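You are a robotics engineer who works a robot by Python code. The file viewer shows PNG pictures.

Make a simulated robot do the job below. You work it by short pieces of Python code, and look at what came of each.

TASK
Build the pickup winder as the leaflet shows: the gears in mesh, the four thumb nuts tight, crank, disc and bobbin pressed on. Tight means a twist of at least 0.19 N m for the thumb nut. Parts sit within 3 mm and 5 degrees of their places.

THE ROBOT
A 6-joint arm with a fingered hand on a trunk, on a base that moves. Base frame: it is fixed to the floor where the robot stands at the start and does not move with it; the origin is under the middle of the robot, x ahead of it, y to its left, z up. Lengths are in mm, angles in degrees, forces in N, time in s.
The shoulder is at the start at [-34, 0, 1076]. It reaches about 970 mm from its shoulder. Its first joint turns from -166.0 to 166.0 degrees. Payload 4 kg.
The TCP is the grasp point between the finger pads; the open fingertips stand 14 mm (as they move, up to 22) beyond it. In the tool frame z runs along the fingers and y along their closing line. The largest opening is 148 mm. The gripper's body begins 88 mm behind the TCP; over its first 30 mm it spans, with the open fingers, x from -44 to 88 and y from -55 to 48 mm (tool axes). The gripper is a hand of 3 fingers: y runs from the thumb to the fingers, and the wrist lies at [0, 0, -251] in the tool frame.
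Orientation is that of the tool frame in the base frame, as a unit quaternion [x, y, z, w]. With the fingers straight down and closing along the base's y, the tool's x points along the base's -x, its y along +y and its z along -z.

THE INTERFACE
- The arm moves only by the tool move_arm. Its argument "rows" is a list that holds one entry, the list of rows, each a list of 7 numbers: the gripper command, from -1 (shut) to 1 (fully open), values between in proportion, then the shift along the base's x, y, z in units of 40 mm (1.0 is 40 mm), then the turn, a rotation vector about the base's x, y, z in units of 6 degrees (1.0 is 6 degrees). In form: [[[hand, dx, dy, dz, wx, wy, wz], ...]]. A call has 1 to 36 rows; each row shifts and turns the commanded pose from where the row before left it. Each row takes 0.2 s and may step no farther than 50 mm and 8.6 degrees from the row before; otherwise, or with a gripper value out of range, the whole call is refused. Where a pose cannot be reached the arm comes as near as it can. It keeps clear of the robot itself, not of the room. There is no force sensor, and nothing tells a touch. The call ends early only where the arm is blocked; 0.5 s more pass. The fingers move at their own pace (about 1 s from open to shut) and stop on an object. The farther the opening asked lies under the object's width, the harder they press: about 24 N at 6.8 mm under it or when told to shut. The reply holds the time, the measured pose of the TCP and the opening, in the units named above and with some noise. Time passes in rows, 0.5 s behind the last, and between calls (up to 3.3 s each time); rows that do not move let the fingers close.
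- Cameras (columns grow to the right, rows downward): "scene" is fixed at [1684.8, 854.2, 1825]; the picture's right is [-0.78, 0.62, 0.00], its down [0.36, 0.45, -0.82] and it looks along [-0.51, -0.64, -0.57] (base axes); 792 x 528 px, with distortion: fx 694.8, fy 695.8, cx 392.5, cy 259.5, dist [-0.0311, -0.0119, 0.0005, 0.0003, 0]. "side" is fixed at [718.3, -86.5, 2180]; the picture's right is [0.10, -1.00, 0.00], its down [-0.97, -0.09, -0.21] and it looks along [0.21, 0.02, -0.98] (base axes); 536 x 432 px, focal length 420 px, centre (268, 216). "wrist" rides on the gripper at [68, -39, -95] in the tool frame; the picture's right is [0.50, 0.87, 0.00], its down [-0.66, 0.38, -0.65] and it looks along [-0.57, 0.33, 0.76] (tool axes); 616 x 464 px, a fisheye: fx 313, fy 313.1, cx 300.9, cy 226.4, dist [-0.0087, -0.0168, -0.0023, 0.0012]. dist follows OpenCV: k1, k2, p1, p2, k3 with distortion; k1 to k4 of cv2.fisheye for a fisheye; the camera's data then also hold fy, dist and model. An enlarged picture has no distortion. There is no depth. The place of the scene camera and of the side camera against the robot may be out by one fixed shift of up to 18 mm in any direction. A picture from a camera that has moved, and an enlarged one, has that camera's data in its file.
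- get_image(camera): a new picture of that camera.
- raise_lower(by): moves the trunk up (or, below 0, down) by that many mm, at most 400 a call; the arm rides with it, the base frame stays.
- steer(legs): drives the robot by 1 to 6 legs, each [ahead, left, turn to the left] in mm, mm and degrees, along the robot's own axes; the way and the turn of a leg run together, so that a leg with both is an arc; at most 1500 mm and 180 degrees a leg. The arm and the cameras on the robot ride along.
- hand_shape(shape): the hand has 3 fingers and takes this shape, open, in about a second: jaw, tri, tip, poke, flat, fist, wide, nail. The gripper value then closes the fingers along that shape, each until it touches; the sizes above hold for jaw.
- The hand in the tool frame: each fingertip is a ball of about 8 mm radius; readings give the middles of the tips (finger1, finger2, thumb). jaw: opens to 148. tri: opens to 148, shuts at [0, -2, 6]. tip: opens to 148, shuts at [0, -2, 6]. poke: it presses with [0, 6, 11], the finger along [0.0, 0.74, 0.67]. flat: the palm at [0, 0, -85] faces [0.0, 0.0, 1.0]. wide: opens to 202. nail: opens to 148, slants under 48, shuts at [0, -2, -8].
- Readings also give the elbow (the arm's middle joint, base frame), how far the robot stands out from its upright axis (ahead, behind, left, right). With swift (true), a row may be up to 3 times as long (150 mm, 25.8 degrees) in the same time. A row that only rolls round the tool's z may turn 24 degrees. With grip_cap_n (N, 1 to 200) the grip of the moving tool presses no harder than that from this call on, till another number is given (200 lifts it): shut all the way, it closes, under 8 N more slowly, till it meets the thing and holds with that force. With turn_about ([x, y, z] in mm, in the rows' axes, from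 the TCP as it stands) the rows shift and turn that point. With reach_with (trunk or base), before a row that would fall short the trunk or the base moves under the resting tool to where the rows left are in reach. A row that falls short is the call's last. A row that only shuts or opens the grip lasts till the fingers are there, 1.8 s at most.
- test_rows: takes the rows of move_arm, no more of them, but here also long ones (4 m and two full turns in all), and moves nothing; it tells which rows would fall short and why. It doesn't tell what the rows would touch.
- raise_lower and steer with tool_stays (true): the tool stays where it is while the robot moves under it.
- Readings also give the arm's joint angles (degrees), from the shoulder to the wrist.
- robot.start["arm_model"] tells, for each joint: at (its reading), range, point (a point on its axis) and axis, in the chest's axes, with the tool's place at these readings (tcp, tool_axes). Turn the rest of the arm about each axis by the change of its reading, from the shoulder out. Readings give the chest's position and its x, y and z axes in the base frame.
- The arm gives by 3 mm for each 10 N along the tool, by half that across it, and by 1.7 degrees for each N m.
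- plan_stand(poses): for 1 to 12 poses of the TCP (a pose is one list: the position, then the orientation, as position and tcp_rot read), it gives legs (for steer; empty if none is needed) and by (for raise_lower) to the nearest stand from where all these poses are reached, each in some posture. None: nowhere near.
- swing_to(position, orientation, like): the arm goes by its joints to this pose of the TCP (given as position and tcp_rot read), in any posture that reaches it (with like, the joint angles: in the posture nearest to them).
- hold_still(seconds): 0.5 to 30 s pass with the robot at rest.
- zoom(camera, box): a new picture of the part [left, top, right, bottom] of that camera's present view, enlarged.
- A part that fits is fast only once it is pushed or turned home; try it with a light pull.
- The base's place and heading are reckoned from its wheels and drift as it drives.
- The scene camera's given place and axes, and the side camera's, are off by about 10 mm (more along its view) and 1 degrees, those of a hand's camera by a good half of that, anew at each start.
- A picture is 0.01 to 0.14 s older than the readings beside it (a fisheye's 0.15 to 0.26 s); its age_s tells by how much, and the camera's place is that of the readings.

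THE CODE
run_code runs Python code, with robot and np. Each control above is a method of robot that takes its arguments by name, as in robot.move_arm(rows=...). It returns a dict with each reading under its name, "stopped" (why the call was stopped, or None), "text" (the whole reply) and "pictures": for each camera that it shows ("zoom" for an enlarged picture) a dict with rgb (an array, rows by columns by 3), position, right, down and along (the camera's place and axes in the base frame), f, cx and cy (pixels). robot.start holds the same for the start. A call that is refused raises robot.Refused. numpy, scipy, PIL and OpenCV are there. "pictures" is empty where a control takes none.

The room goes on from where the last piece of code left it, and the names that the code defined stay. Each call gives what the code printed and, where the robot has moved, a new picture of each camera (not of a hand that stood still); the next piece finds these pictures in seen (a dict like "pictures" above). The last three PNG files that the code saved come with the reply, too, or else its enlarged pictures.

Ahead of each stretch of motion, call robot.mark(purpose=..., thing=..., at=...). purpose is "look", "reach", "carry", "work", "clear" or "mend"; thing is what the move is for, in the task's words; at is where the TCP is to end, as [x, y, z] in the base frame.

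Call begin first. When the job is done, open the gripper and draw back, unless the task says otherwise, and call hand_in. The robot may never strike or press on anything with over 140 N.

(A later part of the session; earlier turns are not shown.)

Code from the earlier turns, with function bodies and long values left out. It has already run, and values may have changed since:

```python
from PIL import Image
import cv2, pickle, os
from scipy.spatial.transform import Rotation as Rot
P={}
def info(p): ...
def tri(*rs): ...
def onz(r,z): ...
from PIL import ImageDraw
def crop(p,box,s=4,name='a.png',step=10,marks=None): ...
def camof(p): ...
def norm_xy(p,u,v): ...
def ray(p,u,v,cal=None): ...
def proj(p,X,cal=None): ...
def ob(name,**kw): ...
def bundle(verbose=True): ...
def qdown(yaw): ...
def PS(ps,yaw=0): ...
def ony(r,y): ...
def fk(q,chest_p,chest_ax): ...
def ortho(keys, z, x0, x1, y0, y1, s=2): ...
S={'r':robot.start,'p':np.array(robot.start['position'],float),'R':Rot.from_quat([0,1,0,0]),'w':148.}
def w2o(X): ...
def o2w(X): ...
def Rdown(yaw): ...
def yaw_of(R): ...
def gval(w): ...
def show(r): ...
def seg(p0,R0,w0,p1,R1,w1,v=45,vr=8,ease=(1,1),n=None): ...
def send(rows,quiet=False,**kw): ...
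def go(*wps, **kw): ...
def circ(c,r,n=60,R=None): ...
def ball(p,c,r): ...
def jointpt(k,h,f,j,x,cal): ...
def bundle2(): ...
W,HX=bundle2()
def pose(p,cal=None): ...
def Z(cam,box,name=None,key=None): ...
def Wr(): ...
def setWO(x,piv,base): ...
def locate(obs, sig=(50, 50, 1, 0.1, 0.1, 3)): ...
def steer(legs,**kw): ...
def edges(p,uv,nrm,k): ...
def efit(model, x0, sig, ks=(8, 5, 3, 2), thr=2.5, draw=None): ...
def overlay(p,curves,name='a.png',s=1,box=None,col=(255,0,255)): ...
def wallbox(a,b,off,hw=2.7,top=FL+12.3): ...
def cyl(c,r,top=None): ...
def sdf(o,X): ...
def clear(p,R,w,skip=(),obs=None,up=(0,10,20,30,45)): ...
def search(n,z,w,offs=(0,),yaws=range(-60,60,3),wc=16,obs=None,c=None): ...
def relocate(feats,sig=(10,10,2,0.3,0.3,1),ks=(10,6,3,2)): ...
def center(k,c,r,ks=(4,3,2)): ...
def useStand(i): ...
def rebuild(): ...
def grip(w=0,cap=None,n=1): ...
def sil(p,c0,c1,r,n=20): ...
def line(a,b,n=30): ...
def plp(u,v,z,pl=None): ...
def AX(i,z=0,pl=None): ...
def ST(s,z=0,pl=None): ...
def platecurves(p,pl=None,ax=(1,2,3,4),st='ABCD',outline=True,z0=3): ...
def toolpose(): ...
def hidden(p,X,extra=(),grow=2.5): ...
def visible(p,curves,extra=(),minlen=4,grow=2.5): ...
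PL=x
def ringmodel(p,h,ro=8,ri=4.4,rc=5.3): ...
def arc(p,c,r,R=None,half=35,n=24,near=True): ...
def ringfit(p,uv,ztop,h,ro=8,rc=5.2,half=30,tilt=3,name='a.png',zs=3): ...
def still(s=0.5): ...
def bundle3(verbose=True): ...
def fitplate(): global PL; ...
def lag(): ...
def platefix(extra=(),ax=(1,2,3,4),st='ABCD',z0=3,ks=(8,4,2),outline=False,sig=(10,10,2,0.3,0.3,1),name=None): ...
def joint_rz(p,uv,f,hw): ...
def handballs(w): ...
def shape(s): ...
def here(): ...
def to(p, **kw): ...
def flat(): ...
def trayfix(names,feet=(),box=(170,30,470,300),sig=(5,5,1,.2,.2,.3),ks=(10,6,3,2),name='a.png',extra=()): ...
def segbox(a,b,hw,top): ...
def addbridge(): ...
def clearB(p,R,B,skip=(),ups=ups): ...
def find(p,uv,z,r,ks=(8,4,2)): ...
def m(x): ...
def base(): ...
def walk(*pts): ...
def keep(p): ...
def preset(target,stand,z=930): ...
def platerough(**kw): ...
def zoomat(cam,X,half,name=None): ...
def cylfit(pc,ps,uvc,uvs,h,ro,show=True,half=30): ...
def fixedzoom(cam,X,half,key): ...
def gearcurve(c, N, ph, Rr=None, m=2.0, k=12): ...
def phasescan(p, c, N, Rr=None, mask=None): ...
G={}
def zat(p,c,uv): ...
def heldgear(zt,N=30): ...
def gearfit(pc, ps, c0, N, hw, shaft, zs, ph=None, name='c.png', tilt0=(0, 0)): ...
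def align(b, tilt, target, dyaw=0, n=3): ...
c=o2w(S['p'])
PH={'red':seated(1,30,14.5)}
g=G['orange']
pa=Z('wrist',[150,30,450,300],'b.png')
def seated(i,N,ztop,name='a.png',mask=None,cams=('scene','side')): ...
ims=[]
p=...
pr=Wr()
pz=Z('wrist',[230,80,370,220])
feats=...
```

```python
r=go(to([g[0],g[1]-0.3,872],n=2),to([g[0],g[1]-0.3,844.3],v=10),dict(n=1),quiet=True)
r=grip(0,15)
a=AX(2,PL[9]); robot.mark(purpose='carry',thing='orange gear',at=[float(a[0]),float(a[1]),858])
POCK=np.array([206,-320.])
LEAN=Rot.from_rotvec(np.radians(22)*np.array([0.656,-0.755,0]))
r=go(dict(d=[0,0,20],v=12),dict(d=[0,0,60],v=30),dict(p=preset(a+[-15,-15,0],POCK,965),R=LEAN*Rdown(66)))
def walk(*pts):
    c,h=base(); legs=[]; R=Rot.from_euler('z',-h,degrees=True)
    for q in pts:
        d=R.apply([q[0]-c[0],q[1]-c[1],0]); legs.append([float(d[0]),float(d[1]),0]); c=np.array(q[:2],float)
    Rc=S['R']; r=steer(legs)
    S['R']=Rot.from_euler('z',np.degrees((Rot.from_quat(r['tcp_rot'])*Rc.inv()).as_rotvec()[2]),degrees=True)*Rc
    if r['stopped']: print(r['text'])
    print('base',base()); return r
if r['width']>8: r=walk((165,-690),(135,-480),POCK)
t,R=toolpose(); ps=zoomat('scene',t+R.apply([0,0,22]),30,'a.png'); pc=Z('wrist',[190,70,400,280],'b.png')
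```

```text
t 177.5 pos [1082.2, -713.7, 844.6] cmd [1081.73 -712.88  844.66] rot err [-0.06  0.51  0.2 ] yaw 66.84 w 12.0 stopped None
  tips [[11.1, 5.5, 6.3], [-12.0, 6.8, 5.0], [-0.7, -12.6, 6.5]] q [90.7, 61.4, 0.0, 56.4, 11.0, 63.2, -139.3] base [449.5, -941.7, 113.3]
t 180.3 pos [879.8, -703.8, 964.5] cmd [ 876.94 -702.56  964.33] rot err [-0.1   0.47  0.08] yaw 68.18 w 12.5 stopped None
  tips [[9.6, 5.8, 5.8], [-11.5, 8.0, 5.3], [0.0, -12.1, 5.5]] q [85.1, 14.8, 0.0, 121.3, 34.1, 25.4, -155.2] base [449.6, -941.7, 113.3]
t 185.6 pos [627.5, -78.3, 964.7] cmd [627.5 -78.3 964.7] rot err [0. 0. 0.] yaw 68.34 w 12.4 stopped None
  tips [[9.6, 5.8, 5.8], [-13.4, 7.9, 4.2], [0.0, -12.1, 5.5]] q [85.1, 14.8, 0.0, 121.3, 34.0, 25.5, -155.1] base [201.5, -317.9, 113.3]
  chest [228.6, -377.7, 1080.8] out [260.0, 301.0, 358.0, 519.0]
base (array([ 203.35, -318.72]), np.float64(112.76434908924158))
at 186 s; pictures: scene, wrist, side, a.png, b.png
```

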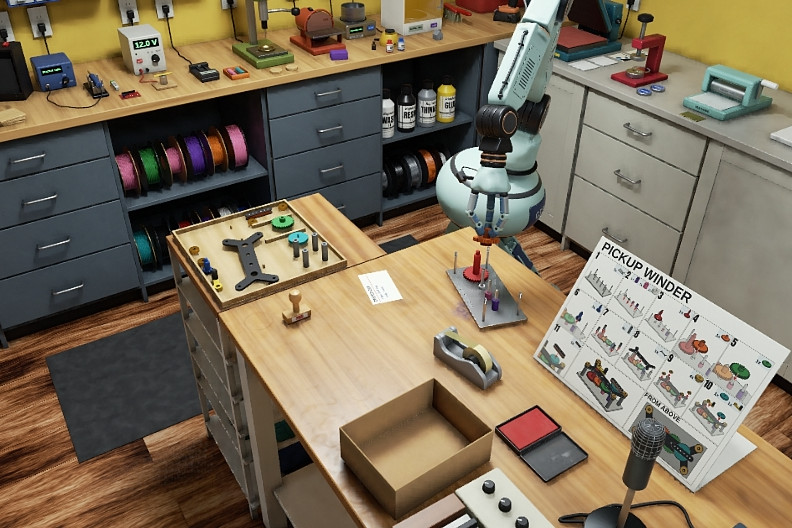

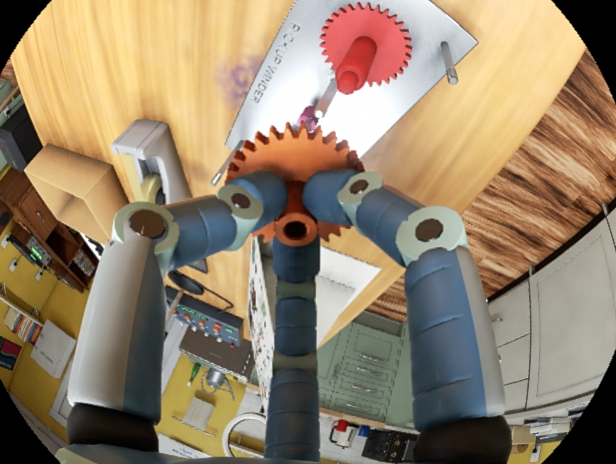

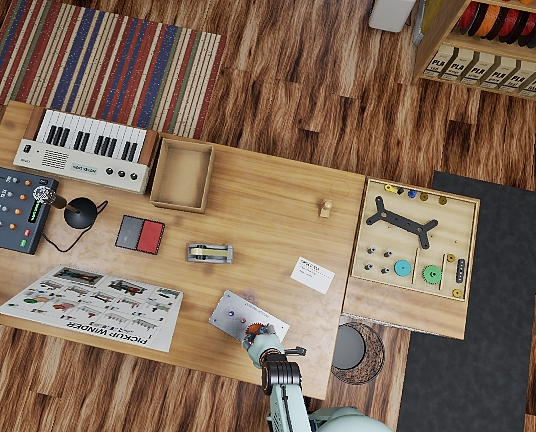

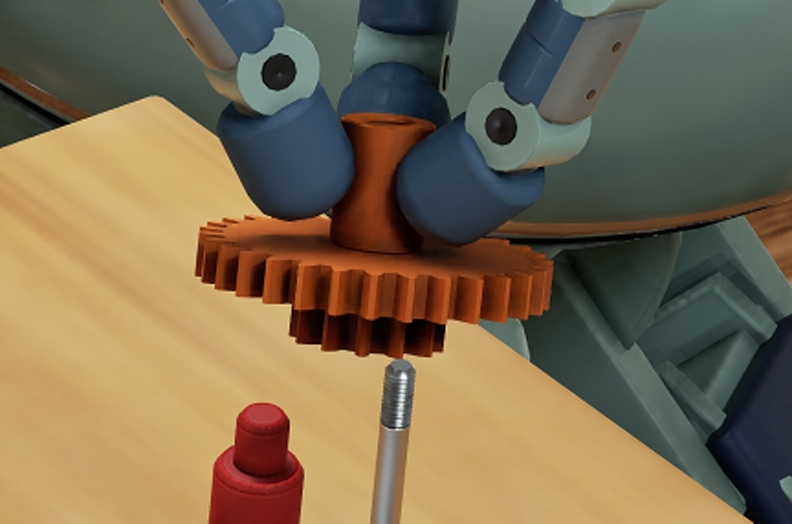

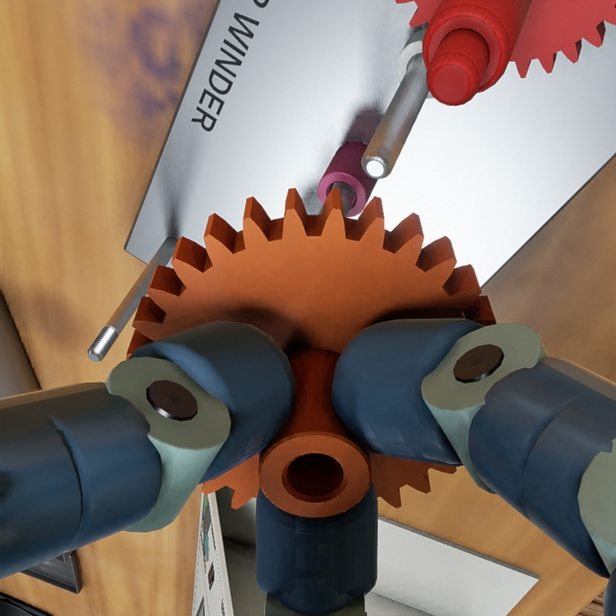

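```python
W['redtip']=AX(1,8+73.8)
platerough(a2=(320,113),sB=(453,79),sC=(215,182),c2=(479,41),redtip=(346,83))
def runs(ok):
    idx=np.where(ok)[0]; return [g for g in np.split(idx,np.where(np.diff(idx)>1)[0]+1) if len(g)>=4]
def gearfit(pc,ps,c0,N,hw,shaft,zs,ph=None,name='c.png',hubtop=None,usescene=True,ks=(9,6,4,2)):
    # c0: centre of the wheel's top face (world); phase is given in the hand's frame (world phase = phase + yaw)
    t,R=toolpose(); Rb=R*Rdown(0).inv(); c0=np.array(c0,float); u0=Rb.apply([0,0,1])
    hid=[[*(c0+u0*z),shaft+0.5] for z in np.arange(4,zs[1]+4,4)]
    if ph is None:
        ph,s=phasescan(pc,c0,N,Rb,mask=lambda Q:~hidden(pc,Q,hid))
    pics=(pc,ps) if usescene else (pc,)
    def cur(x):
        Rr=Rot.from_rotvec(np.radians([x[4],x[5],0]))*Rb; up=Rr.apply([0,0,1])
        L=[(p,sil(p,x[:3]+up*zs[0],x[:3]+up*zs[1],shaft,24)+([circ(x[:3]+up*(hubtop-.3),shaft,50,Rr)] if hubtop else [])) for p in pics]
        return gearcurve(x[:3],N,x[3],Rr),L
    x0=np.array([*c0,ph,0,0]); gc,sl=cur(x0); IG=[runs(~hidden(p,gc,hid,1.5)) for p in pics]; IS=[[runs(~hidden(p,C,(),0.5)) for C in L] for p,L in sl]
    def m(x):
        gc,sl=cur(x); out=[(p,gc[g]) for p,I in zip(pics,IG) for g in I]
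        return out+[(p,C[g]) for (p,L),I in zip(sl,IS) for C,II in zip(L,I) for g in II]
    x,q=efit(m,x0,[3,3,3,5,2,2],ks=ks); Rr=Rot.from_rotvec(np.radians([x[4],x[5],0]))*Rb; up=Rr.apply([0,0,1]); b=x[:3]-up*hw
    tilt=np.degrees(Rot.align_vectors([up],[[0,0,1]])[0].as_rotvec())[:2]
    print('wheel',x[:3],'hand phase %.2f'%(x[3]%(360/N)),'tilt',tilt,'(to hand',x[4:],') mouth',b,q,'| tool wheel',R.inv().apply(x[:3]-t),'mouth',R.inv().apply(b-t))
    if name:
        u,v=proj(ps,x[:3]).astype(int)
        Image.fromarray(np.hstack([np.array(overlay(pc,[C for p,C in m(x) if p is pc],None,col=(255,255,255)))[:524],np.array(overlay(ps,[C for p,C in m(x) if p is ps]+platecurves(ps,outline=False),None,col=(255,255,255)))[:,max(0,u-220):u+220]])).save(name)
    return dict(c=x[:3],ph=x[3]%(360/N),R=Rr,up=up,b=b,tilt=tilt)
T1=tri(ray(pc,314,476),ray(ps,388,122)); print(T1); t,R=toolpose()
F=gearfit(pc,ps,T1[0]+R.apply([0,0,21.2]),30,19,8.4,(2,19),hubtop=21.2)
def pinion(ps,F,name='a.png'):
    o,_=pose(ps); v=F['R'].inv().apply(o-F['c']); a0=np.degrees(np.arctan2(v[1],v[0])); A=np.arange(a0-85,a0+85,0.25); zs=np.arange(2,-23,-0.1)
    out=[]
    for rad in(13.9,31.9):
        Q=np.stack([rad*np.cos(np.radians(A))[None]+0*zs[:,None],rad*np.sin(np.radians(A))[None]+0*zs[:,None],zs[:,None]+0*A[None]],-1); Q=F['c']+F['R'].apply(Q.reshape(-1,3)).reshape(Q.shape)
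        uv=proj(ps,Q).astype(np.float32); out.append(np.clip((cv2.remap(ps['rgb'],uv[...,0],uv[...,1],cv2.INTER_CUBIC)/255.)**0.6*255,0,255).astype(np.uint8))
    im=Image.fromarray(np.vstack([out[1][:130],out[0][100:]])); d=ImageDraw.Draw(im)
    for k in range(-40,40):
        an=F['ph']+12*k; X=(an-A[0])*4
        if 0<X<im.width: d.line([(X,100),(X,128)],fill=(255,255,255)); d.text((X+2,112),'%.0f'%an,fill=(255,255,0))
    for an in range(int(A[0])//10*10,int(A[-1]),10): X=(an-A[0])*4; d.line([(X,im.height-8),(X,im.height)],fill=(0,255,255)); d.text((X+2,im.height-20),str(an),fill=(0,255,255))
    im.resize((im.width*3//2,im.height*3//2),Image.BICUBIC).save(name); print('view',a0); return A,out[0]
A,un=pinion(ps,F)
```

```text
corr [ 2.35 -3.58  1.2   0.05 -0.08 -0.35] res [[-0.1, -0.9], [0.8, -0.9], [-1.7, 1.9], [-0.6, 0.2], [0.2, 1.2]]
[633.93 -86.69 966.57] (array([ 204.26, -319.66]), np.float64(112.41156828865205))
(array([633.39, -84.96, 969.9 ]), [0.4273557814567103, 0.4273557814568904])
wheel [639.54 -79.76 949.44] hand phase 0.00 tilt [ 13.52 -15.8 ] (to hand [-0.77  0.39] ) mouth [644.67 -75.37 931.67] inl 379/856 med 0.73 | tool wheel [-2.32  0.58 19.17] mouth [-2.04  0.6  38.16]
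view -24.580864926036327
at 186 s; pictures: c.png, a.png
```

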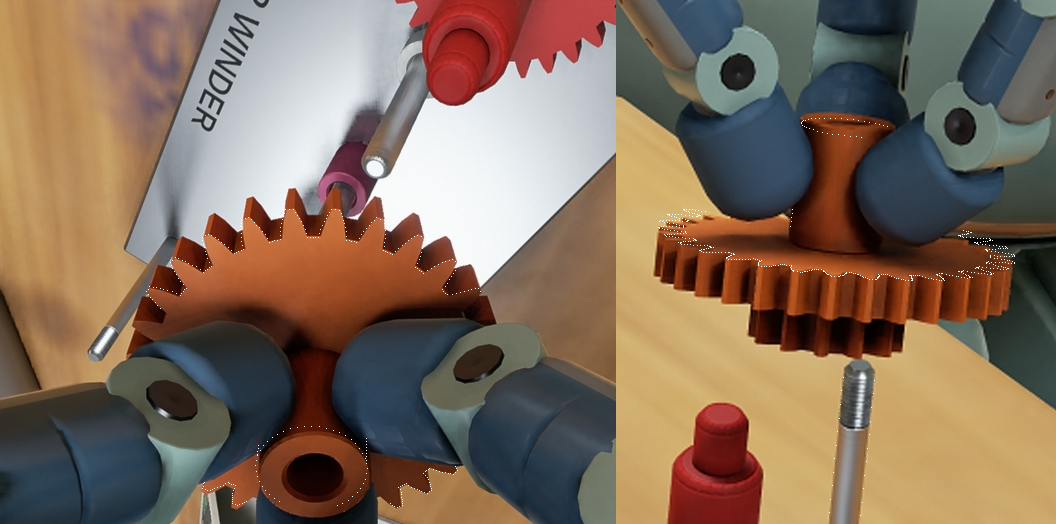

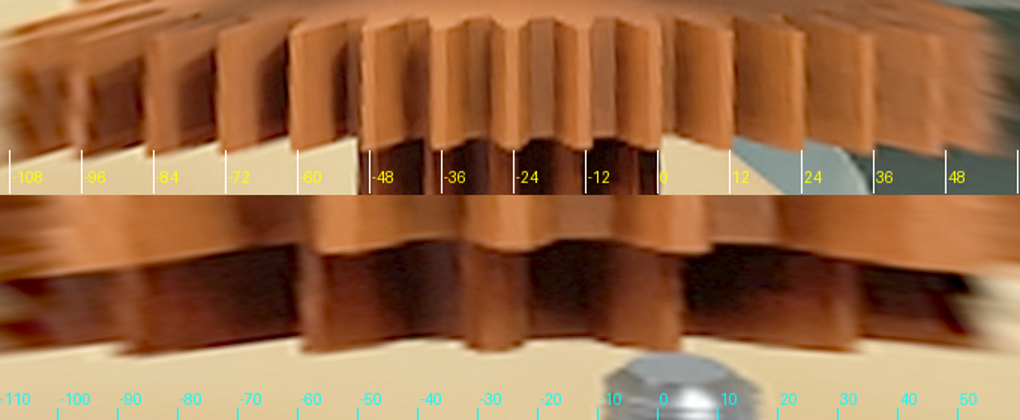

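```python
al=PL[2]; ea=np.array([np.cos(np.radians(al)),np.sin(np.radians(al)),0])
def meshphase(phw): # world phase of a 12-tooth pinion on the next axle, for a 30-tooth wheel of phase phw
    d=(phw-al+6)%12-6; return (al+180-2.5*d-15)%30
print(meshphase(PH['red']))
yw=63.2; off=Rdown(yw).apply([-2.2,0.6,0]); h=a-off+2.0*ea
r=go(dict(p=[h[0],h[1],942],yaw=yw),dict(p=[h[0],h[1],918],v=10),dict(d=[0,0,-3],n=2),dict(n=3))
RED=lambda:[[*AX(1,z),9.5] for z in range(16,85,6)]+[[*(AX(1,12)+[r_*np.cos(k),r_*np.sin(k),0]),8] for r_ in(12,26) for k in np.linspace(0,6.28,20)]
ex=heldgear(19)+RED(); platefix(ex,z0=28,ax=(2,3,4),outline=True)
pc=Z('wrist',[190,70,400,280]); ps=zoomat('scene',a+[0,0,25],40)
t,R=toolpose(); F=gearfit(pc,ps,t+R.apply([-2.2,0.6,19.2]),30,19,8.4,(2,19),hubtop=21.2)
print('offset',a-F['b'],'world pinion phase',(F['ph']+3+yaw_of(R))%30 if F['ph']<6 else (F['ph']-12+3+yaw_of(R))%30)
```

```text
6.217467077002254
t 188.4 pos [644.4, -62.0, 912.7] cmd [644.33 -61.62 913.13] rot err [-0.4   0.43 -0.17] yaw 63.91 w 12.3 stopped None
  tips [[11.0, 6.8, 5.4], [-12.1, 7.7, 4.4], [0.0, -12.1, 5.5]] q [81.2, 31.5, 0.0, 99.1, 12.5, 49.1, -129.9] base [201.7, -317.6, 113.3]
reloc [-1.5   2.14 -1.96 -0.26 -0.07  0.48] inl 225/303 med 0.42 | WO rot [-0.26 -0.08 -0.41] tcp world [649.58 -68.51 912.61] odom [644.4, -62.0, 912.7]
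wheel [650.97 -66.49 894.18] hand phase 0.22 tilt [ 0.15 -0.29] (to hand [ 0.81 -0.64] ) mouth [651.06 -66.44 875.18] inl 308/739 med 0.69 | tool wheel [-2.67 -0.35 18.4 ] mouth [-3.01 -0.42 37.4 ]
offset [-0.4  -3.42 -8.02] world pinion phase 6.726125875925433
at 188 s; pictures: scene, wrist, side, c.png
```

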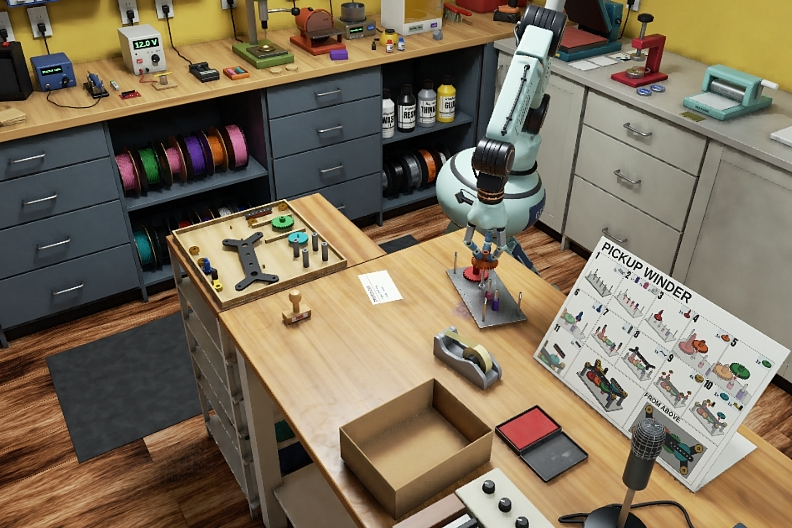

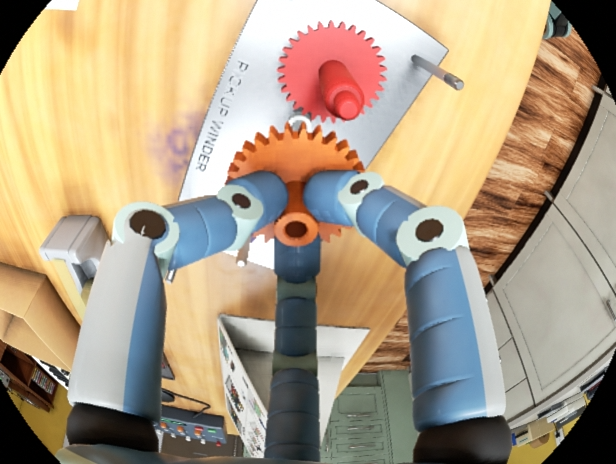

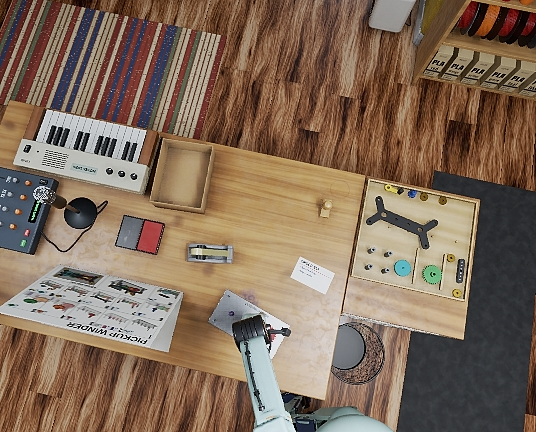

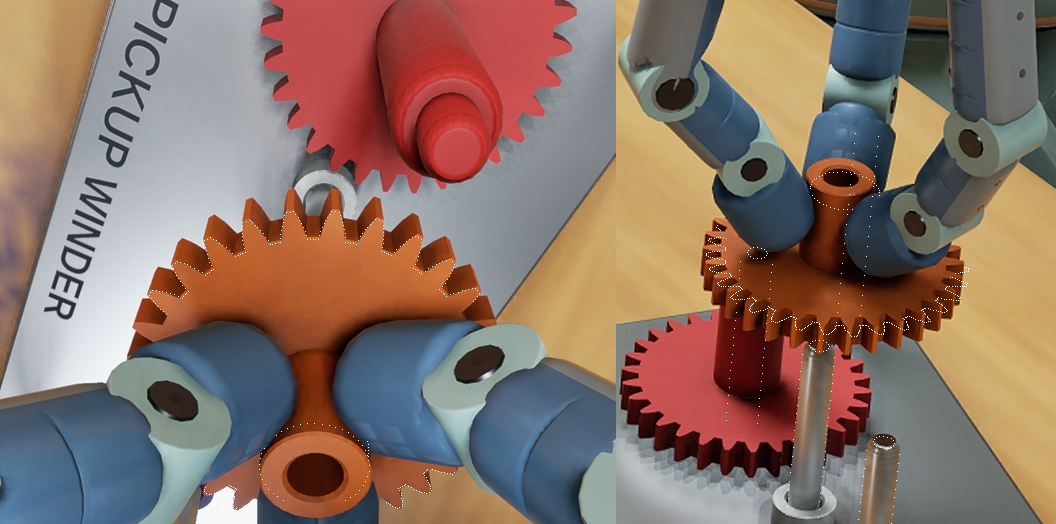

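```python
ONPLATE={'red':lambda p:[gearcurve(AX(1,16.1),30,PH['red'])]+sil(p,AX(1,20),AX(1,66),8.4)}
def platefix(extra=(),ax=(1,2,3,4),st='ABCD',z0=3,ks=(8,4,2),outline=False,sig=(10,10,2,0.3,0.3,1),name=None,more=None,hide=()):
    pr=Wr(); ps=[pr]+[Z('wrist',b) for b in([50,0,280,140],[170,0,430,240],[330,0,560,140],[130,170,390,360])]
    feats=[(p,C) for p in ps for C in visible(p,platecurves(p,ax=ax,st=st,z0=z0,outline=outline and p is pr),list(extra)+list(hide))]
    if more: feats+=[(p,C) for p in ps[1:] for C in visible(p,more(p),extra)]
    x=relocate(feats,sig=sig,ks=ks)
    if name: Image.fromarray(np.vstack([np.hstack([np.array(overlay(p,[C for q,C in feats if q is p],None).resize((500,500))) for p in g]) for g in(ps[1:3],ps[3:5])])).save(name)
    return x
platefix(heldgear(19),hide=RED(),z0=28,ax=(2,3,4),outline=False,more=ONPLATE['red'],name='a.png')
def gearfit(pc,ps,c0,N,hw,shaft,zs,ph=None,name='c.png',hubtop=None,usescene=True,ks=(9,6,4,2),hide=()):
    t,R=toolpose(); Rb=R*Rdown(0).inv(); c0=np.array(c0,float); u0=Rb.apply([0,0,1])
    hid=[[*(c0+u0*z),shaft+0.5] for z in np.arange(4,zs[1]+4,4)]+list(hide)
    if ph is None: ph,s=phasescan(pc,c0,N,Rb,mask=lambda Q:~hidden(pc,Q,hid))
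    pics=(pc,ps) if usescene else (pc,)
    def cur(x):
        Rr=Rot.from_rotvec(np.radians([x[4],x[5],0]))*Rb; up=Rr.apply([0,0,1])
        L=[(p,sil(p,x[:3]+up*zs[0],x[:3]+up*zs[1],shaft,24)+([circ(x[:3]+up*(x[6]-.3),shaft-.1,70,Rr)] if hubtop else [])) for p in pics]
        return gearcurve(x[:3],N,x[3],Rr),L
    x0=np.array([*c0,ph,0,0,hubtop or 0]); gc,sl=cur(x0); IG=[runs(~hidden(p,gc,hid,1.5)) for p in pics]; IS=[[runs(~hidden(p,C,hide,0.)) for C in L] for p,L in sl]
    def m(x):
        gc,sl=cur(x); out=[(p,gc[g]) for p,I in zip(pics,IG) for g in I]
        return out+[(p,C[g]) for (p,L),I in zip(sl,IS) for C,II in zip(L,I) for g in II]
    x,q=efit(m,x0,[3,3,3,5,2,2,2],ks=ks); Rr=Rot.from_rotvec(np.radians([x[4],x[5],0]))*Rb; up=Rr.apply([0,0,1]); b=x[:3]-up*hw
    tilt=np.degrees(Rot.align_vectors([up],[[0,0,1]])[0].as_rotvec())[:2]
    print('wheel',x[:3],'hand phase %.2f'%(x[3]%(360/N)),'hub %.1f'%x[6],'tilt',tilt,'(to hand',x[4:6],') mouth',b,q,'| tool wheel',R.inv().apply(x[:3]-t),'mouth',R.inv().apply(b-t))
    if name:
        u,v=proj(ps,x[:3]).astype(int)
        Image.fromarray(np.hstack([np.array(overlay(pc,[C for p,C in m(x) if p is pc],None,col=(255,255,255)))[:524],np.array(overlay(ps,[C for p,C in m(x) if p is ps]+platecurves(ps,outline=False),None,col=(255,255,255)))[:,max(0,u-220):u+220]])).save(name)
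    return dict(c=x[:3],ph=x[3]%(360/N),R=Rr,up=up,b=b,tilt=tilt)
u0=proj(ps,F['c'])[0].astype(int)-220
T1=tri(ray(pc,314,474),ray(ps,841-616+u0,177)); print(T1); t,R=toolpose()
F=gearfit(pc,ps,T1[0]+R.apply([0,0,22.5]),30,18,8.4,(2,19),hubtop=22.5)
print('offset',a-F['b'],'yaw',yaw_of(R))
```

```text
reloc [-0.15  0.33  0.17 -0.14 -0.17 -0.06] inl 918/1288 med 0.43 | WO rot [-0.41 -0.25 -0.47] tcp world [649.43 -68.18 912.78] odom [644.4, -62.0, 912.7]
(array([650.89, -67.76, 918.46]), [0.22779843277822023, 0.2277984327783559])
wheel [651.14 -67.13 895.82] hand phase 11.48 hub 23.2 tilt [ 0.74 -0.97] (to hand [ 1.54 -1.15] ) mouth [651.44 -66.9  877.83] inl 424/797 med 0.57 | tool wheel [-1.94 -1.   16.94] mouth [-2.54 -1.11 34.92]
offset [ -0.78  -2.97 -10.66] yaw 63.44284213329258
at 188 s; pictures: a.png, c.png
```

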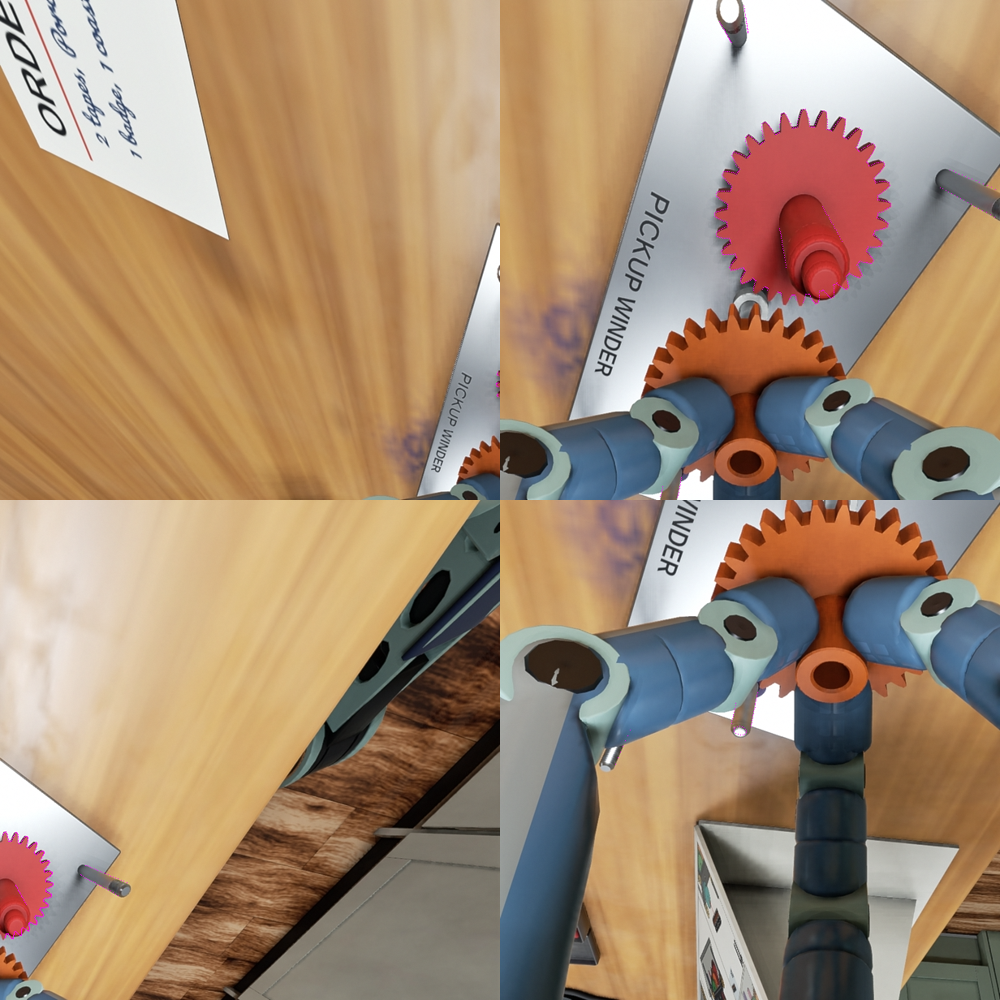

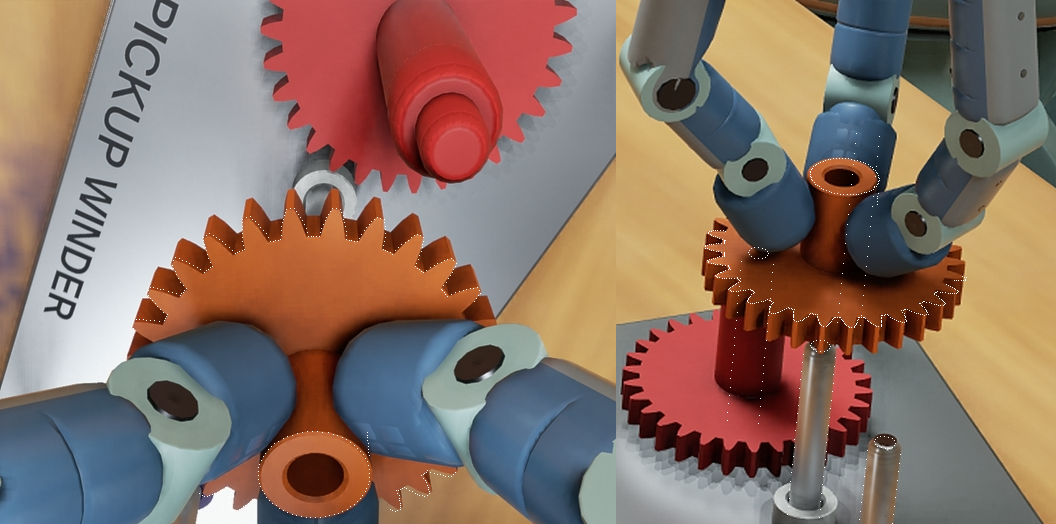

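```python
flat()
r=go(align(F['b'],[0.5,-0.7],a+[0,0.3,5],n=3),dict(d=[0,0,-13],v=3),dict(n=1))
l0=lag()[2]
if l0<1.5:
    r=go(dict(d=[0,0,-(PL[9]-8-20)],v=9),dict(d=[0,0,-6.5],v=2),dict(n=1))
ps=zoomat('scene',AX(2,25),35,'a.png'); pc=Z('wrist',[190,70,400,280],'b.png')
```

```text
t 190.7 pos [645.3, -63.2, 894.6] cmd [643.99 -63.98 894.5 ] rot err [ 0.03  0.49 -0.18] yaw 63.92 w 12.6 stopped None
  tips [[11.0, 6.8, 5.4], [-13.0, 7.9, 5.0], [0.0, -12.1, 5.5]] q [81.2, 33.5, 0.0, 99.4, 13.2, 47.7, -130.8] base [201.7, -317.6, 113.3]
t 193.0 pos [645.7, -65.1, 860.8] cmd [643.99 -63.98 860.68] rot err [ 0.03  0.49 -0.18] yaw 63.92 w 12.5 stopped None
  tips [[11.0, 6.8, 5.4], [-11.9, 8.1, 4.6], [0.0, -12.1, 5.5]] q [80.6, 36.8, 0.0, 100.1, 14.2, 43.6, -131.5] base [201.7, -317.6, 113.3]
at 193 s; pictures: scene, wrist, side, a.png, b.png
```

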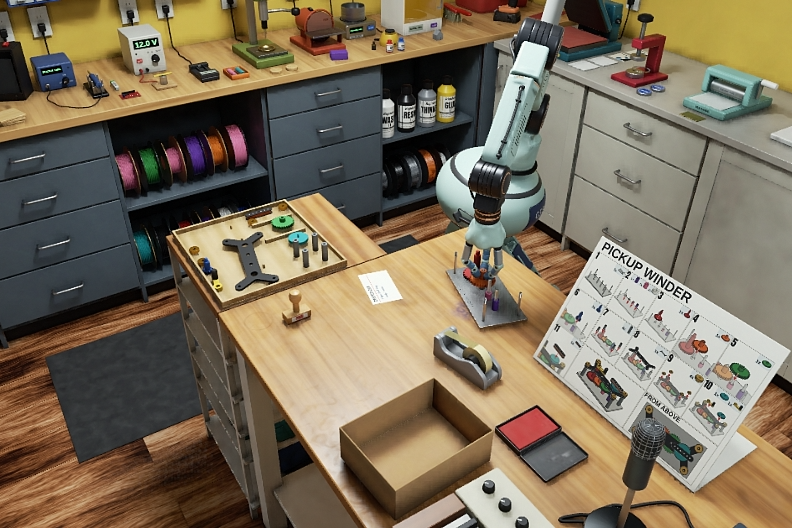

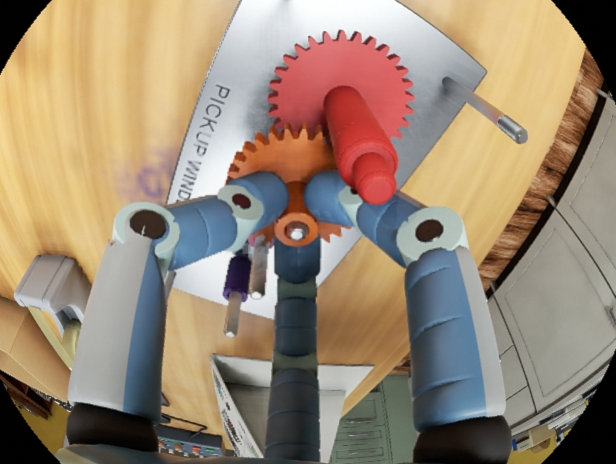

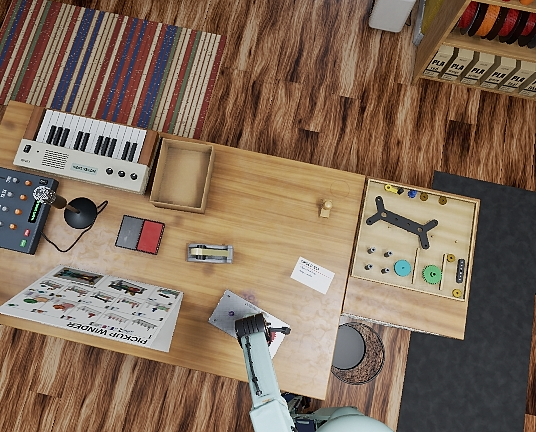

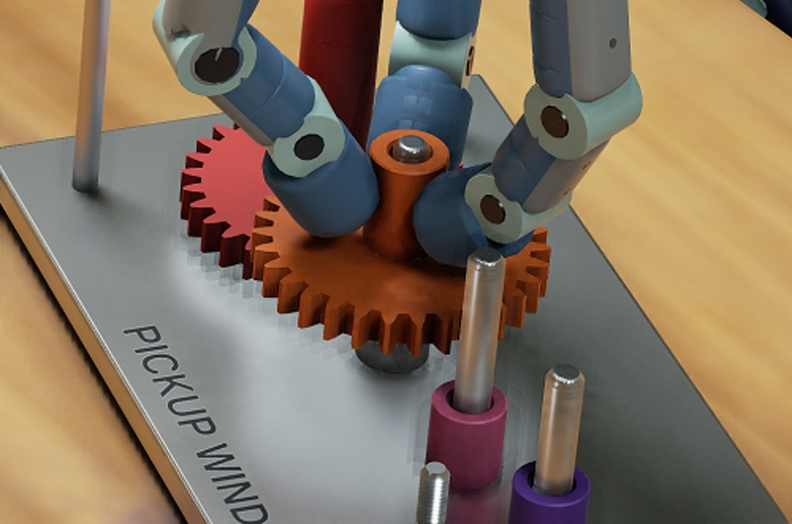

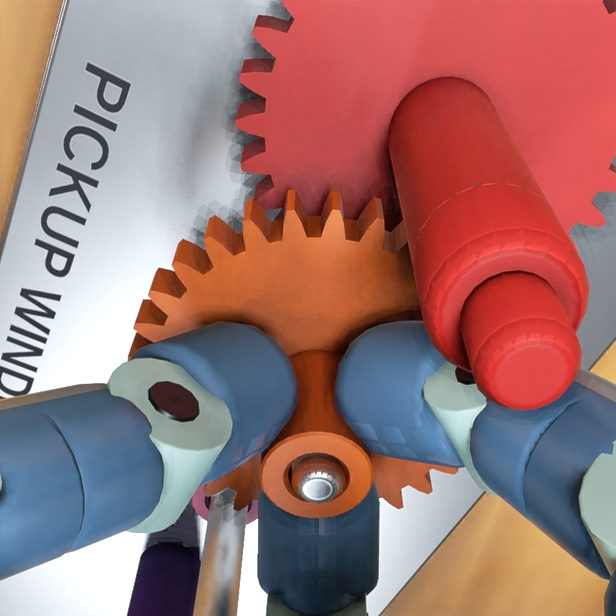

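```python
r=go(dict(d=[0,0,-6.0],v=2),dict(n=1))
pc=Z('wrist',[190,70,400,280],'c.png')
if lag()[2]<2.2:
    robot.mark(purpose='clear',thing='orange gear',at=[651,-70,930])
    grip(27)
    c=o2w(S['p']); go(dict(p=[c[0],c[1],875],v=20),dict(p=[c[0],c[1],925],v=35),quiet=True)
    g=G['green']; robot.mark(purpose='reach',thing='green gear',at=[float(g[0]),float(g[1]),842])
    r=go(dict(p=[760,-300,925],yaw=30),dict(p=[g[0],g[1],900],yaw=6),dict(p=[g[0],g[1],876],v=14),dict(d=[0,0,-3],n=2),dict(n=2))
    PH['orange']=seated(2,30,26.5,mask=lambda Q:np.linalg.norm(Q[:,:2]-AX(1)[:2],axis=1)>36)
    pa=Z('wrist',[150,30,450,300],'b.png')
```

```text
t 194.5 pos [644.8, -63.3, 856.4] cmd [643.99 -63.98 854.68] rot err [ 0.03  0.49 -0.18] yaw 63.92 w 12.0 stopped None
  tips [[11.0, 6.8, 5.4], [-13.1, 7.7, 5.3], [0.0, -12.1, 5.5]] q [80.5, 37.3, 0.0, 100.2, 14.3, 43.0, -131.7] base [201.7, -317.6, 113.3]
t 195.5 pos [644.2, -64.8, 854.7] cmd [643.99 -63.98 854.68] rot err [ 0.03  0.49 -0.18] yaw 63.92 w 29.0 stopped None
  tips [[17.7, 11.4, 6.2], [-18.9, 11.0, 4.9], [0.5, -21.4, 4.6]] q [80.5, 37.4, 0.0, 100.2, 14.3, 42.9, -131.7] base [201.7, -317.6, 113.3]
t 201.1 pos [874.0, -617.5, 872.5] cmd [ 873.4  -616.5   872.92] rot err [ 0.1   0.35 -0.16] yaw 6.31 w 27.3 stopped None
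  tips [[17.7, 11.4, 6.2], [-19.1, 9.3, 6.1], [-0.3, -22.3, 4.8]] q [135.6, 77.9, 0.0, 31.6, 6.8, 77.9, -120.4] base [201.7, -317.6, 113.3]
seated 2 z 26.21 xy [0.16 0.03] phase 3.81 inl 976/1320 med 0.58
at 201 s; pictures: scene, wrist, side, c.png, a.png, b.png
```

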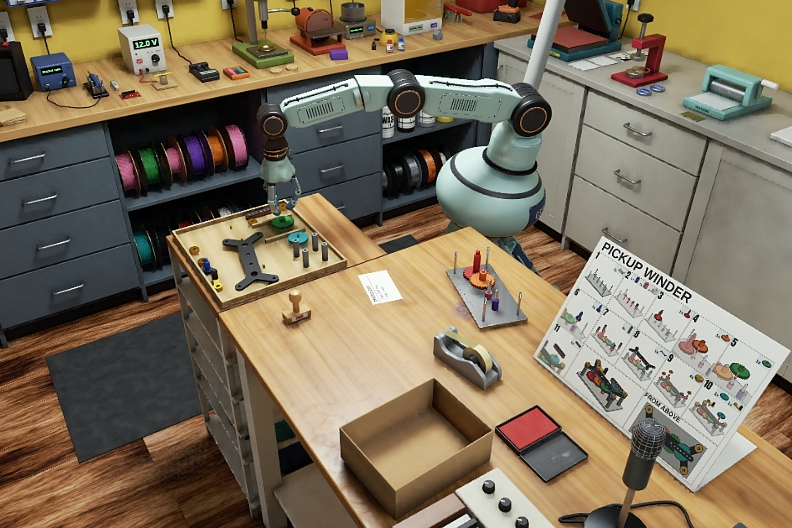

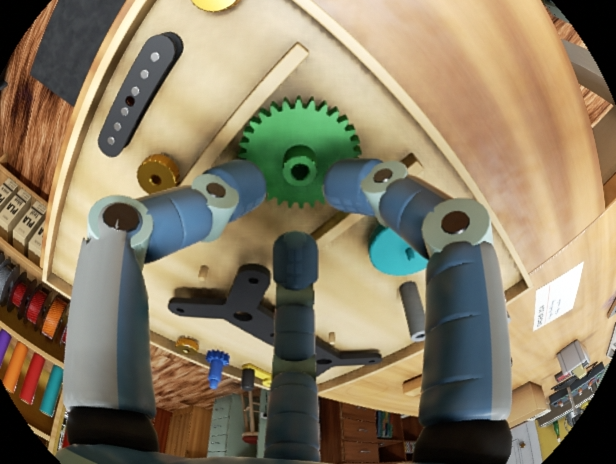

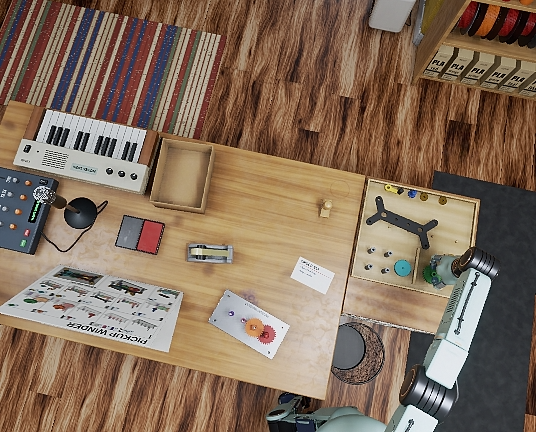

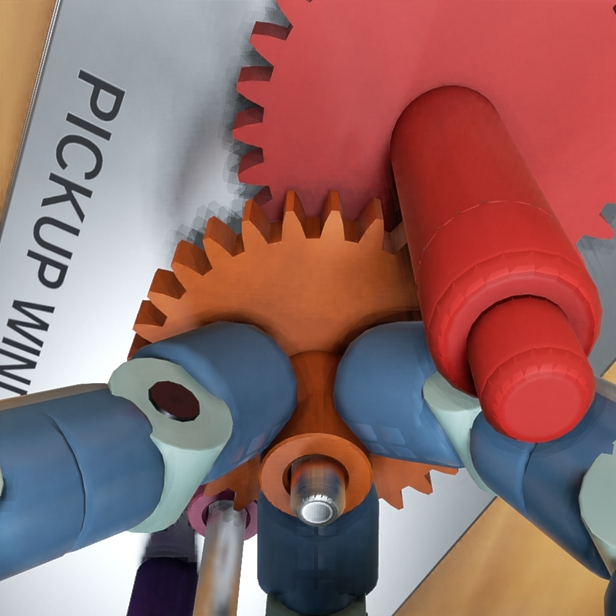

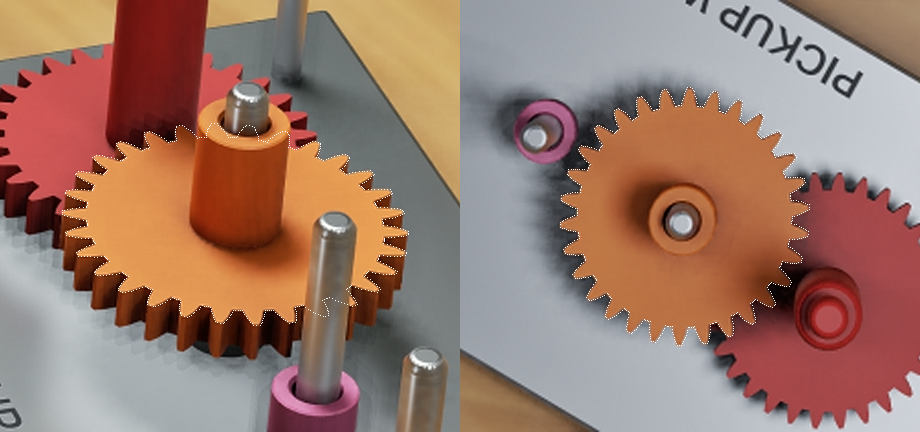

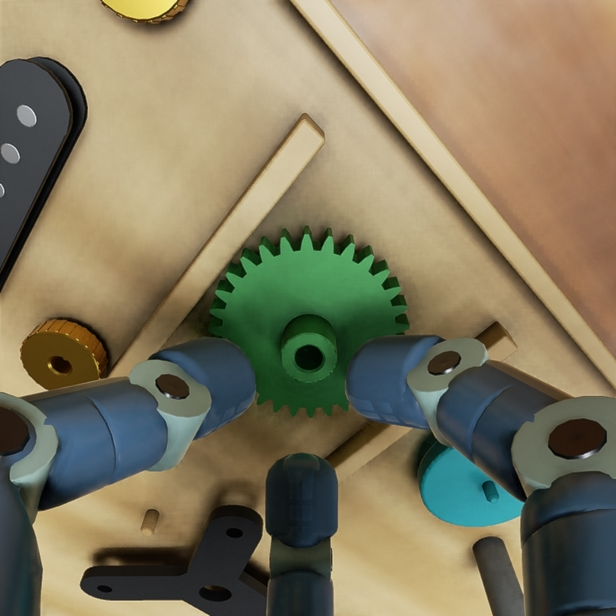

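```python
pr=Wr()
locate([(pa,n,uv) for n,uv in dict(green=(310,357),n3=(60,365),bD=(233,533),bC=(104,589),b4=(214,592)).items()]+[(pr,'bob',(130,101))],sig=(50,50,1,.15,.15,3)); flat()
pz=Z('wrist',[230,80,370,220])
ph=phasescan(pz,[*g[:2],824.6],30)[0]; hid=[[*g[:2],z,9] for z in(828,834)]
gc=gearcurve([*g[:2],824.6],30,ph); I=runs(~hidden(pz,gc,hid))
m=lambda x:[(pz,gearcurve(x[:3],30,x[3])[i]) for i in I]+[(pz,circ([x[0],x[1],x[4]],8.3))]
x,q=efit(m,[*g[:2],824.6,ph,836.8],[2,2,1,3,1],ks=(8,4,2)); print(x,q,here())
overlay(pz,[C for _,C in m(x)],'c.png',col=(255,255,255))
zt=x[2]+15.7
r=go(to([x[0],x[1],866],n=2),to([x[0],x[1],zt+3],v=9),to([x[0],x[1],zt],n=2),dict(n=1))
r=grip(0,12)
pc=Z('wrist',[235,130,355,250],'a.png')
a=AX(3,PL[9]); robot.mark(purpose='carry',thing='green gear',at=[float(a[0]),float(a[1]),864])
r=go(dict(d=[0,0,12],v=6),dict(n=1))
pc=Z('wrist',[235,130,355,250],'b.png')
```

```text
corr [ 0.54  1.35 -0.26  0.03  0.04  0.04] res [[-0.8, 0.5], [0.5, -0.1], [0.7, -0.6], [-1.1, -1.0], [0.9, 2.4], [-0.4, -0.5]]
[ 874.66 -624.84  823.36    1.01  836.33] inl 234/466 med 0.83 [ 875.02 -624.19  872.32]
t 202.8 pos [874.6, -617.8, 841.6] cmd [ 873.04 -617.16  839.66] rot err [ 0.1   0.35 -0.16] yaw 6.31 w 27.3 stopped None
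  tips [[17.7, 11.4, 6.2], [-19.1, 9.3, 6.1], [-0.3, -22.3, 4.8]] q [135.3, 79.5, 0.0, 33.5, 7.0, 74.4, -120.5] base [201.6, -317.6, 113.3]
t 204.2 pos [874.7, -617.7, 841.6] cmd [ 873.04 -617.16  839.66] rot err [ 0.1   0.35 -0.16] yaw 6.31 w 12.6 stopped None
  tips [[11.8, 6.0, 5.3], [-10.6, 6.3, 5.4], [0.4, -13.0, 6.0]] q [135.3, 79.5, 0.0, 33.5, 7.0, 74.4, -120.5] base [201.7, -317.6, 113.3]
t 205.2 pos [873.7, -618.2, 853.3] cmd [ 873.04 -617.16  851.66] rot err [ 0.1   0.35 -0.16] yaw 6.31 w 12.6 stopped None
  tips [[11.8, 6.0, 5.3], [-10.6, 6.3, 5.4], [0.4, -13.0, 6.0]] q [135.5, 79.1, 0.0, 32.5, 6.9, 75.9, -120.5] base [201.7, -317.6, 113.3]
at 205 s; pictures: scene, wrist, side, c.png, a.png, b.png
```

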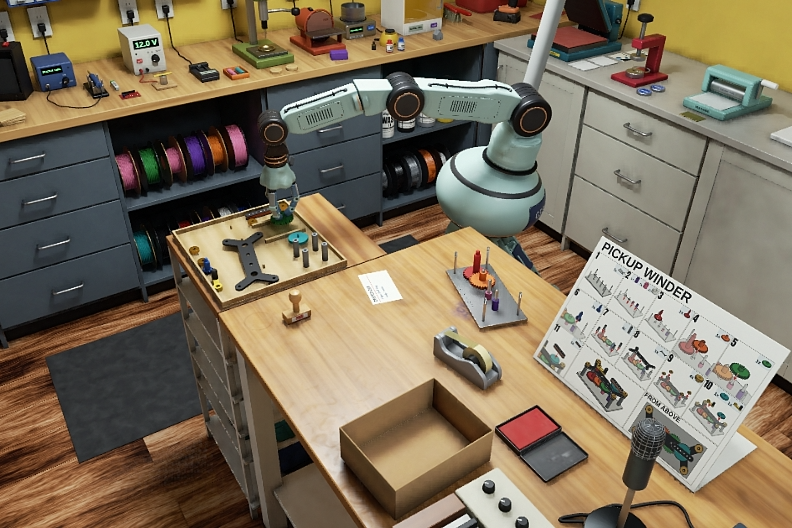

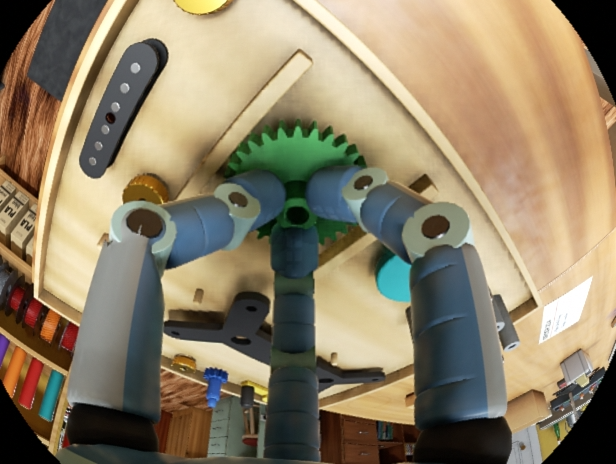

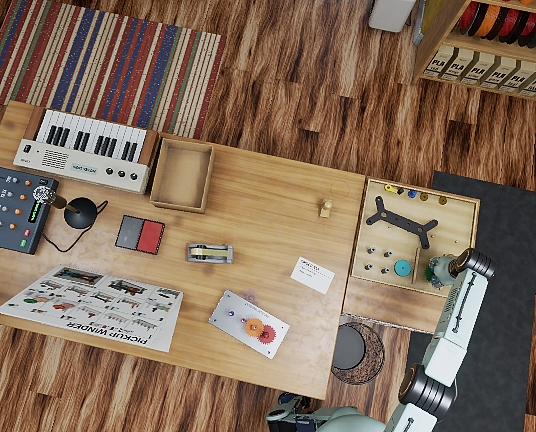

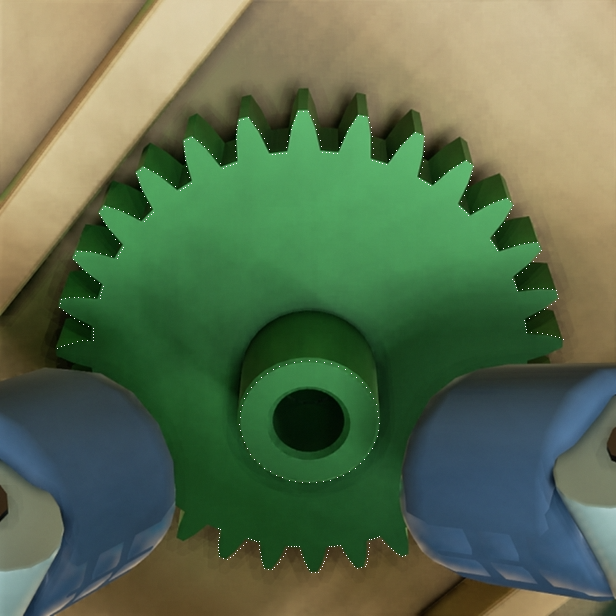

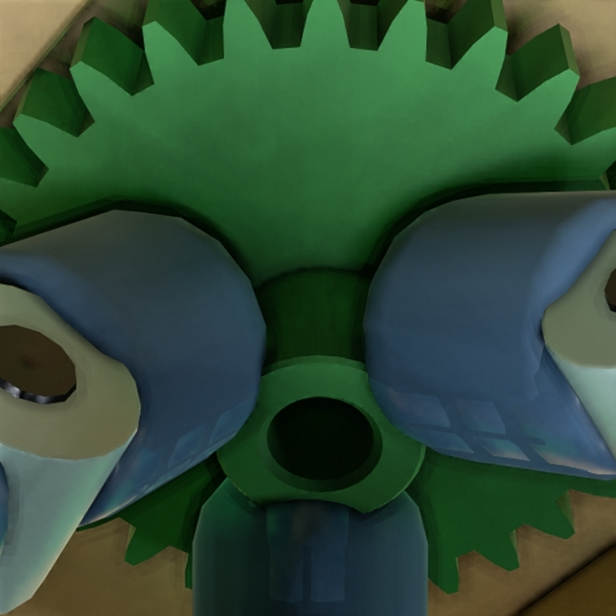

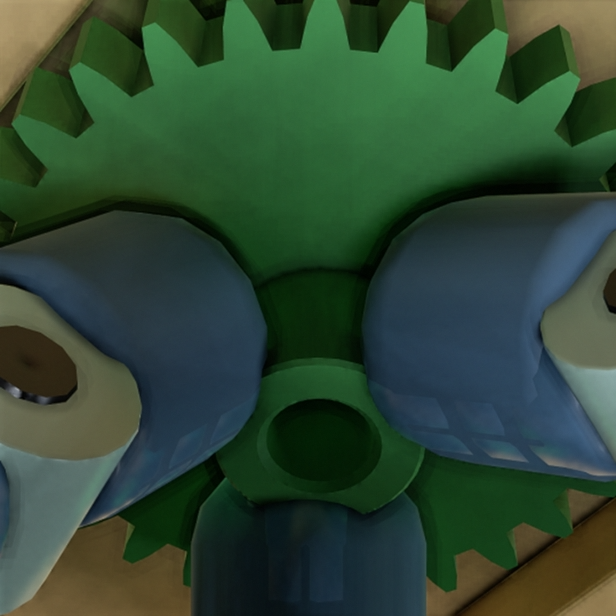

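```python
c=o2w(S['p'])
r=go(dict(d=[-8,4,35],v=20),dict(p=[c[0]-50,c[1]+60,930],v=35),dict(p=[760,-300,950],yaw=45),dict(p=[a[0]-10,a[1]-12,950],R=LEAN*Rdown(66)),dict(n=3))
ORG=lambda:[[*AX(2,z),9.5] for z in range(26,52,6)]+[[*(AX(2,22)+[r_*np.cos(k),r_*np.sin(k),0]),8] for r_ in(12,26) for k in np.linspace(0,6.28,20)]
def more_ro(p): return visible(p,[gearcurve(AX(1,16.1),30,PH['red'])],ORG()+RED()[:12])+sil(p,AX(1,30),AX(1,66),8.4)+visible(p,[gearcurve(AX(2,26.2),30,PH['orange'])],RED()[:12]+ORG()[:5])
platefix(heldgear(17),hide=RED()+ORG(),z0=28,ax=(3,4),more=more_ro,ks=(10,6,3,2))
t,R=toolpose(); ps=zoomat('scene',t+R.apply([0,0,22]),24,'b.png'); pc=Z('wrist',[190,70,400,280])
F=gearfit(pc,ps,t+R.apply([-0.7,-0.5,16.5]),30,18,8.4,(2,10),hubtop=13)
A,un=pinion(ps,F)
```

```text
t 210.3 pos [653.3, -37.8, 950.8] cmd [652.34 -38.12 950.18] rot err [-0.25  0.8  -0.11] yaw 67.78 w 12.1 stopped None
  tips [[10.9, 9.2, 4.9], [-13.0, 3.9, 6.1], [0.4, -13.0, 6.0]] q [81.7, 20.9, 0.0, 113.5, 30.1, 25.9, -147.6] base [201.7, -317.6, 113.3]
reloc [ 2.42 -2.83  0.45  0.52  0.42  0.14] inl 1416/1862 med 0.48 | WO rot [ 0.52  0.42 -0.29] tcp world [661.07 -45.68 951.08] odom [653.3, -37.8, 950.8]
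wheel [666.56 -42.06 936.27] hand phase 8.79 hub 12.2 tilt [ 14.28 -15.69] (to hand [-0.41 -0.28] ) mouth [671.38 -37.68 919.49] inl 211/803 med 0.72 | tool wheel [-0.17 -1.33 16.15] mouth [-0.09 -1.45 34.15]
view -24.732510545935792
at 210 s; pictures: scene, wrist, side, b.png, c.png, a.png
```

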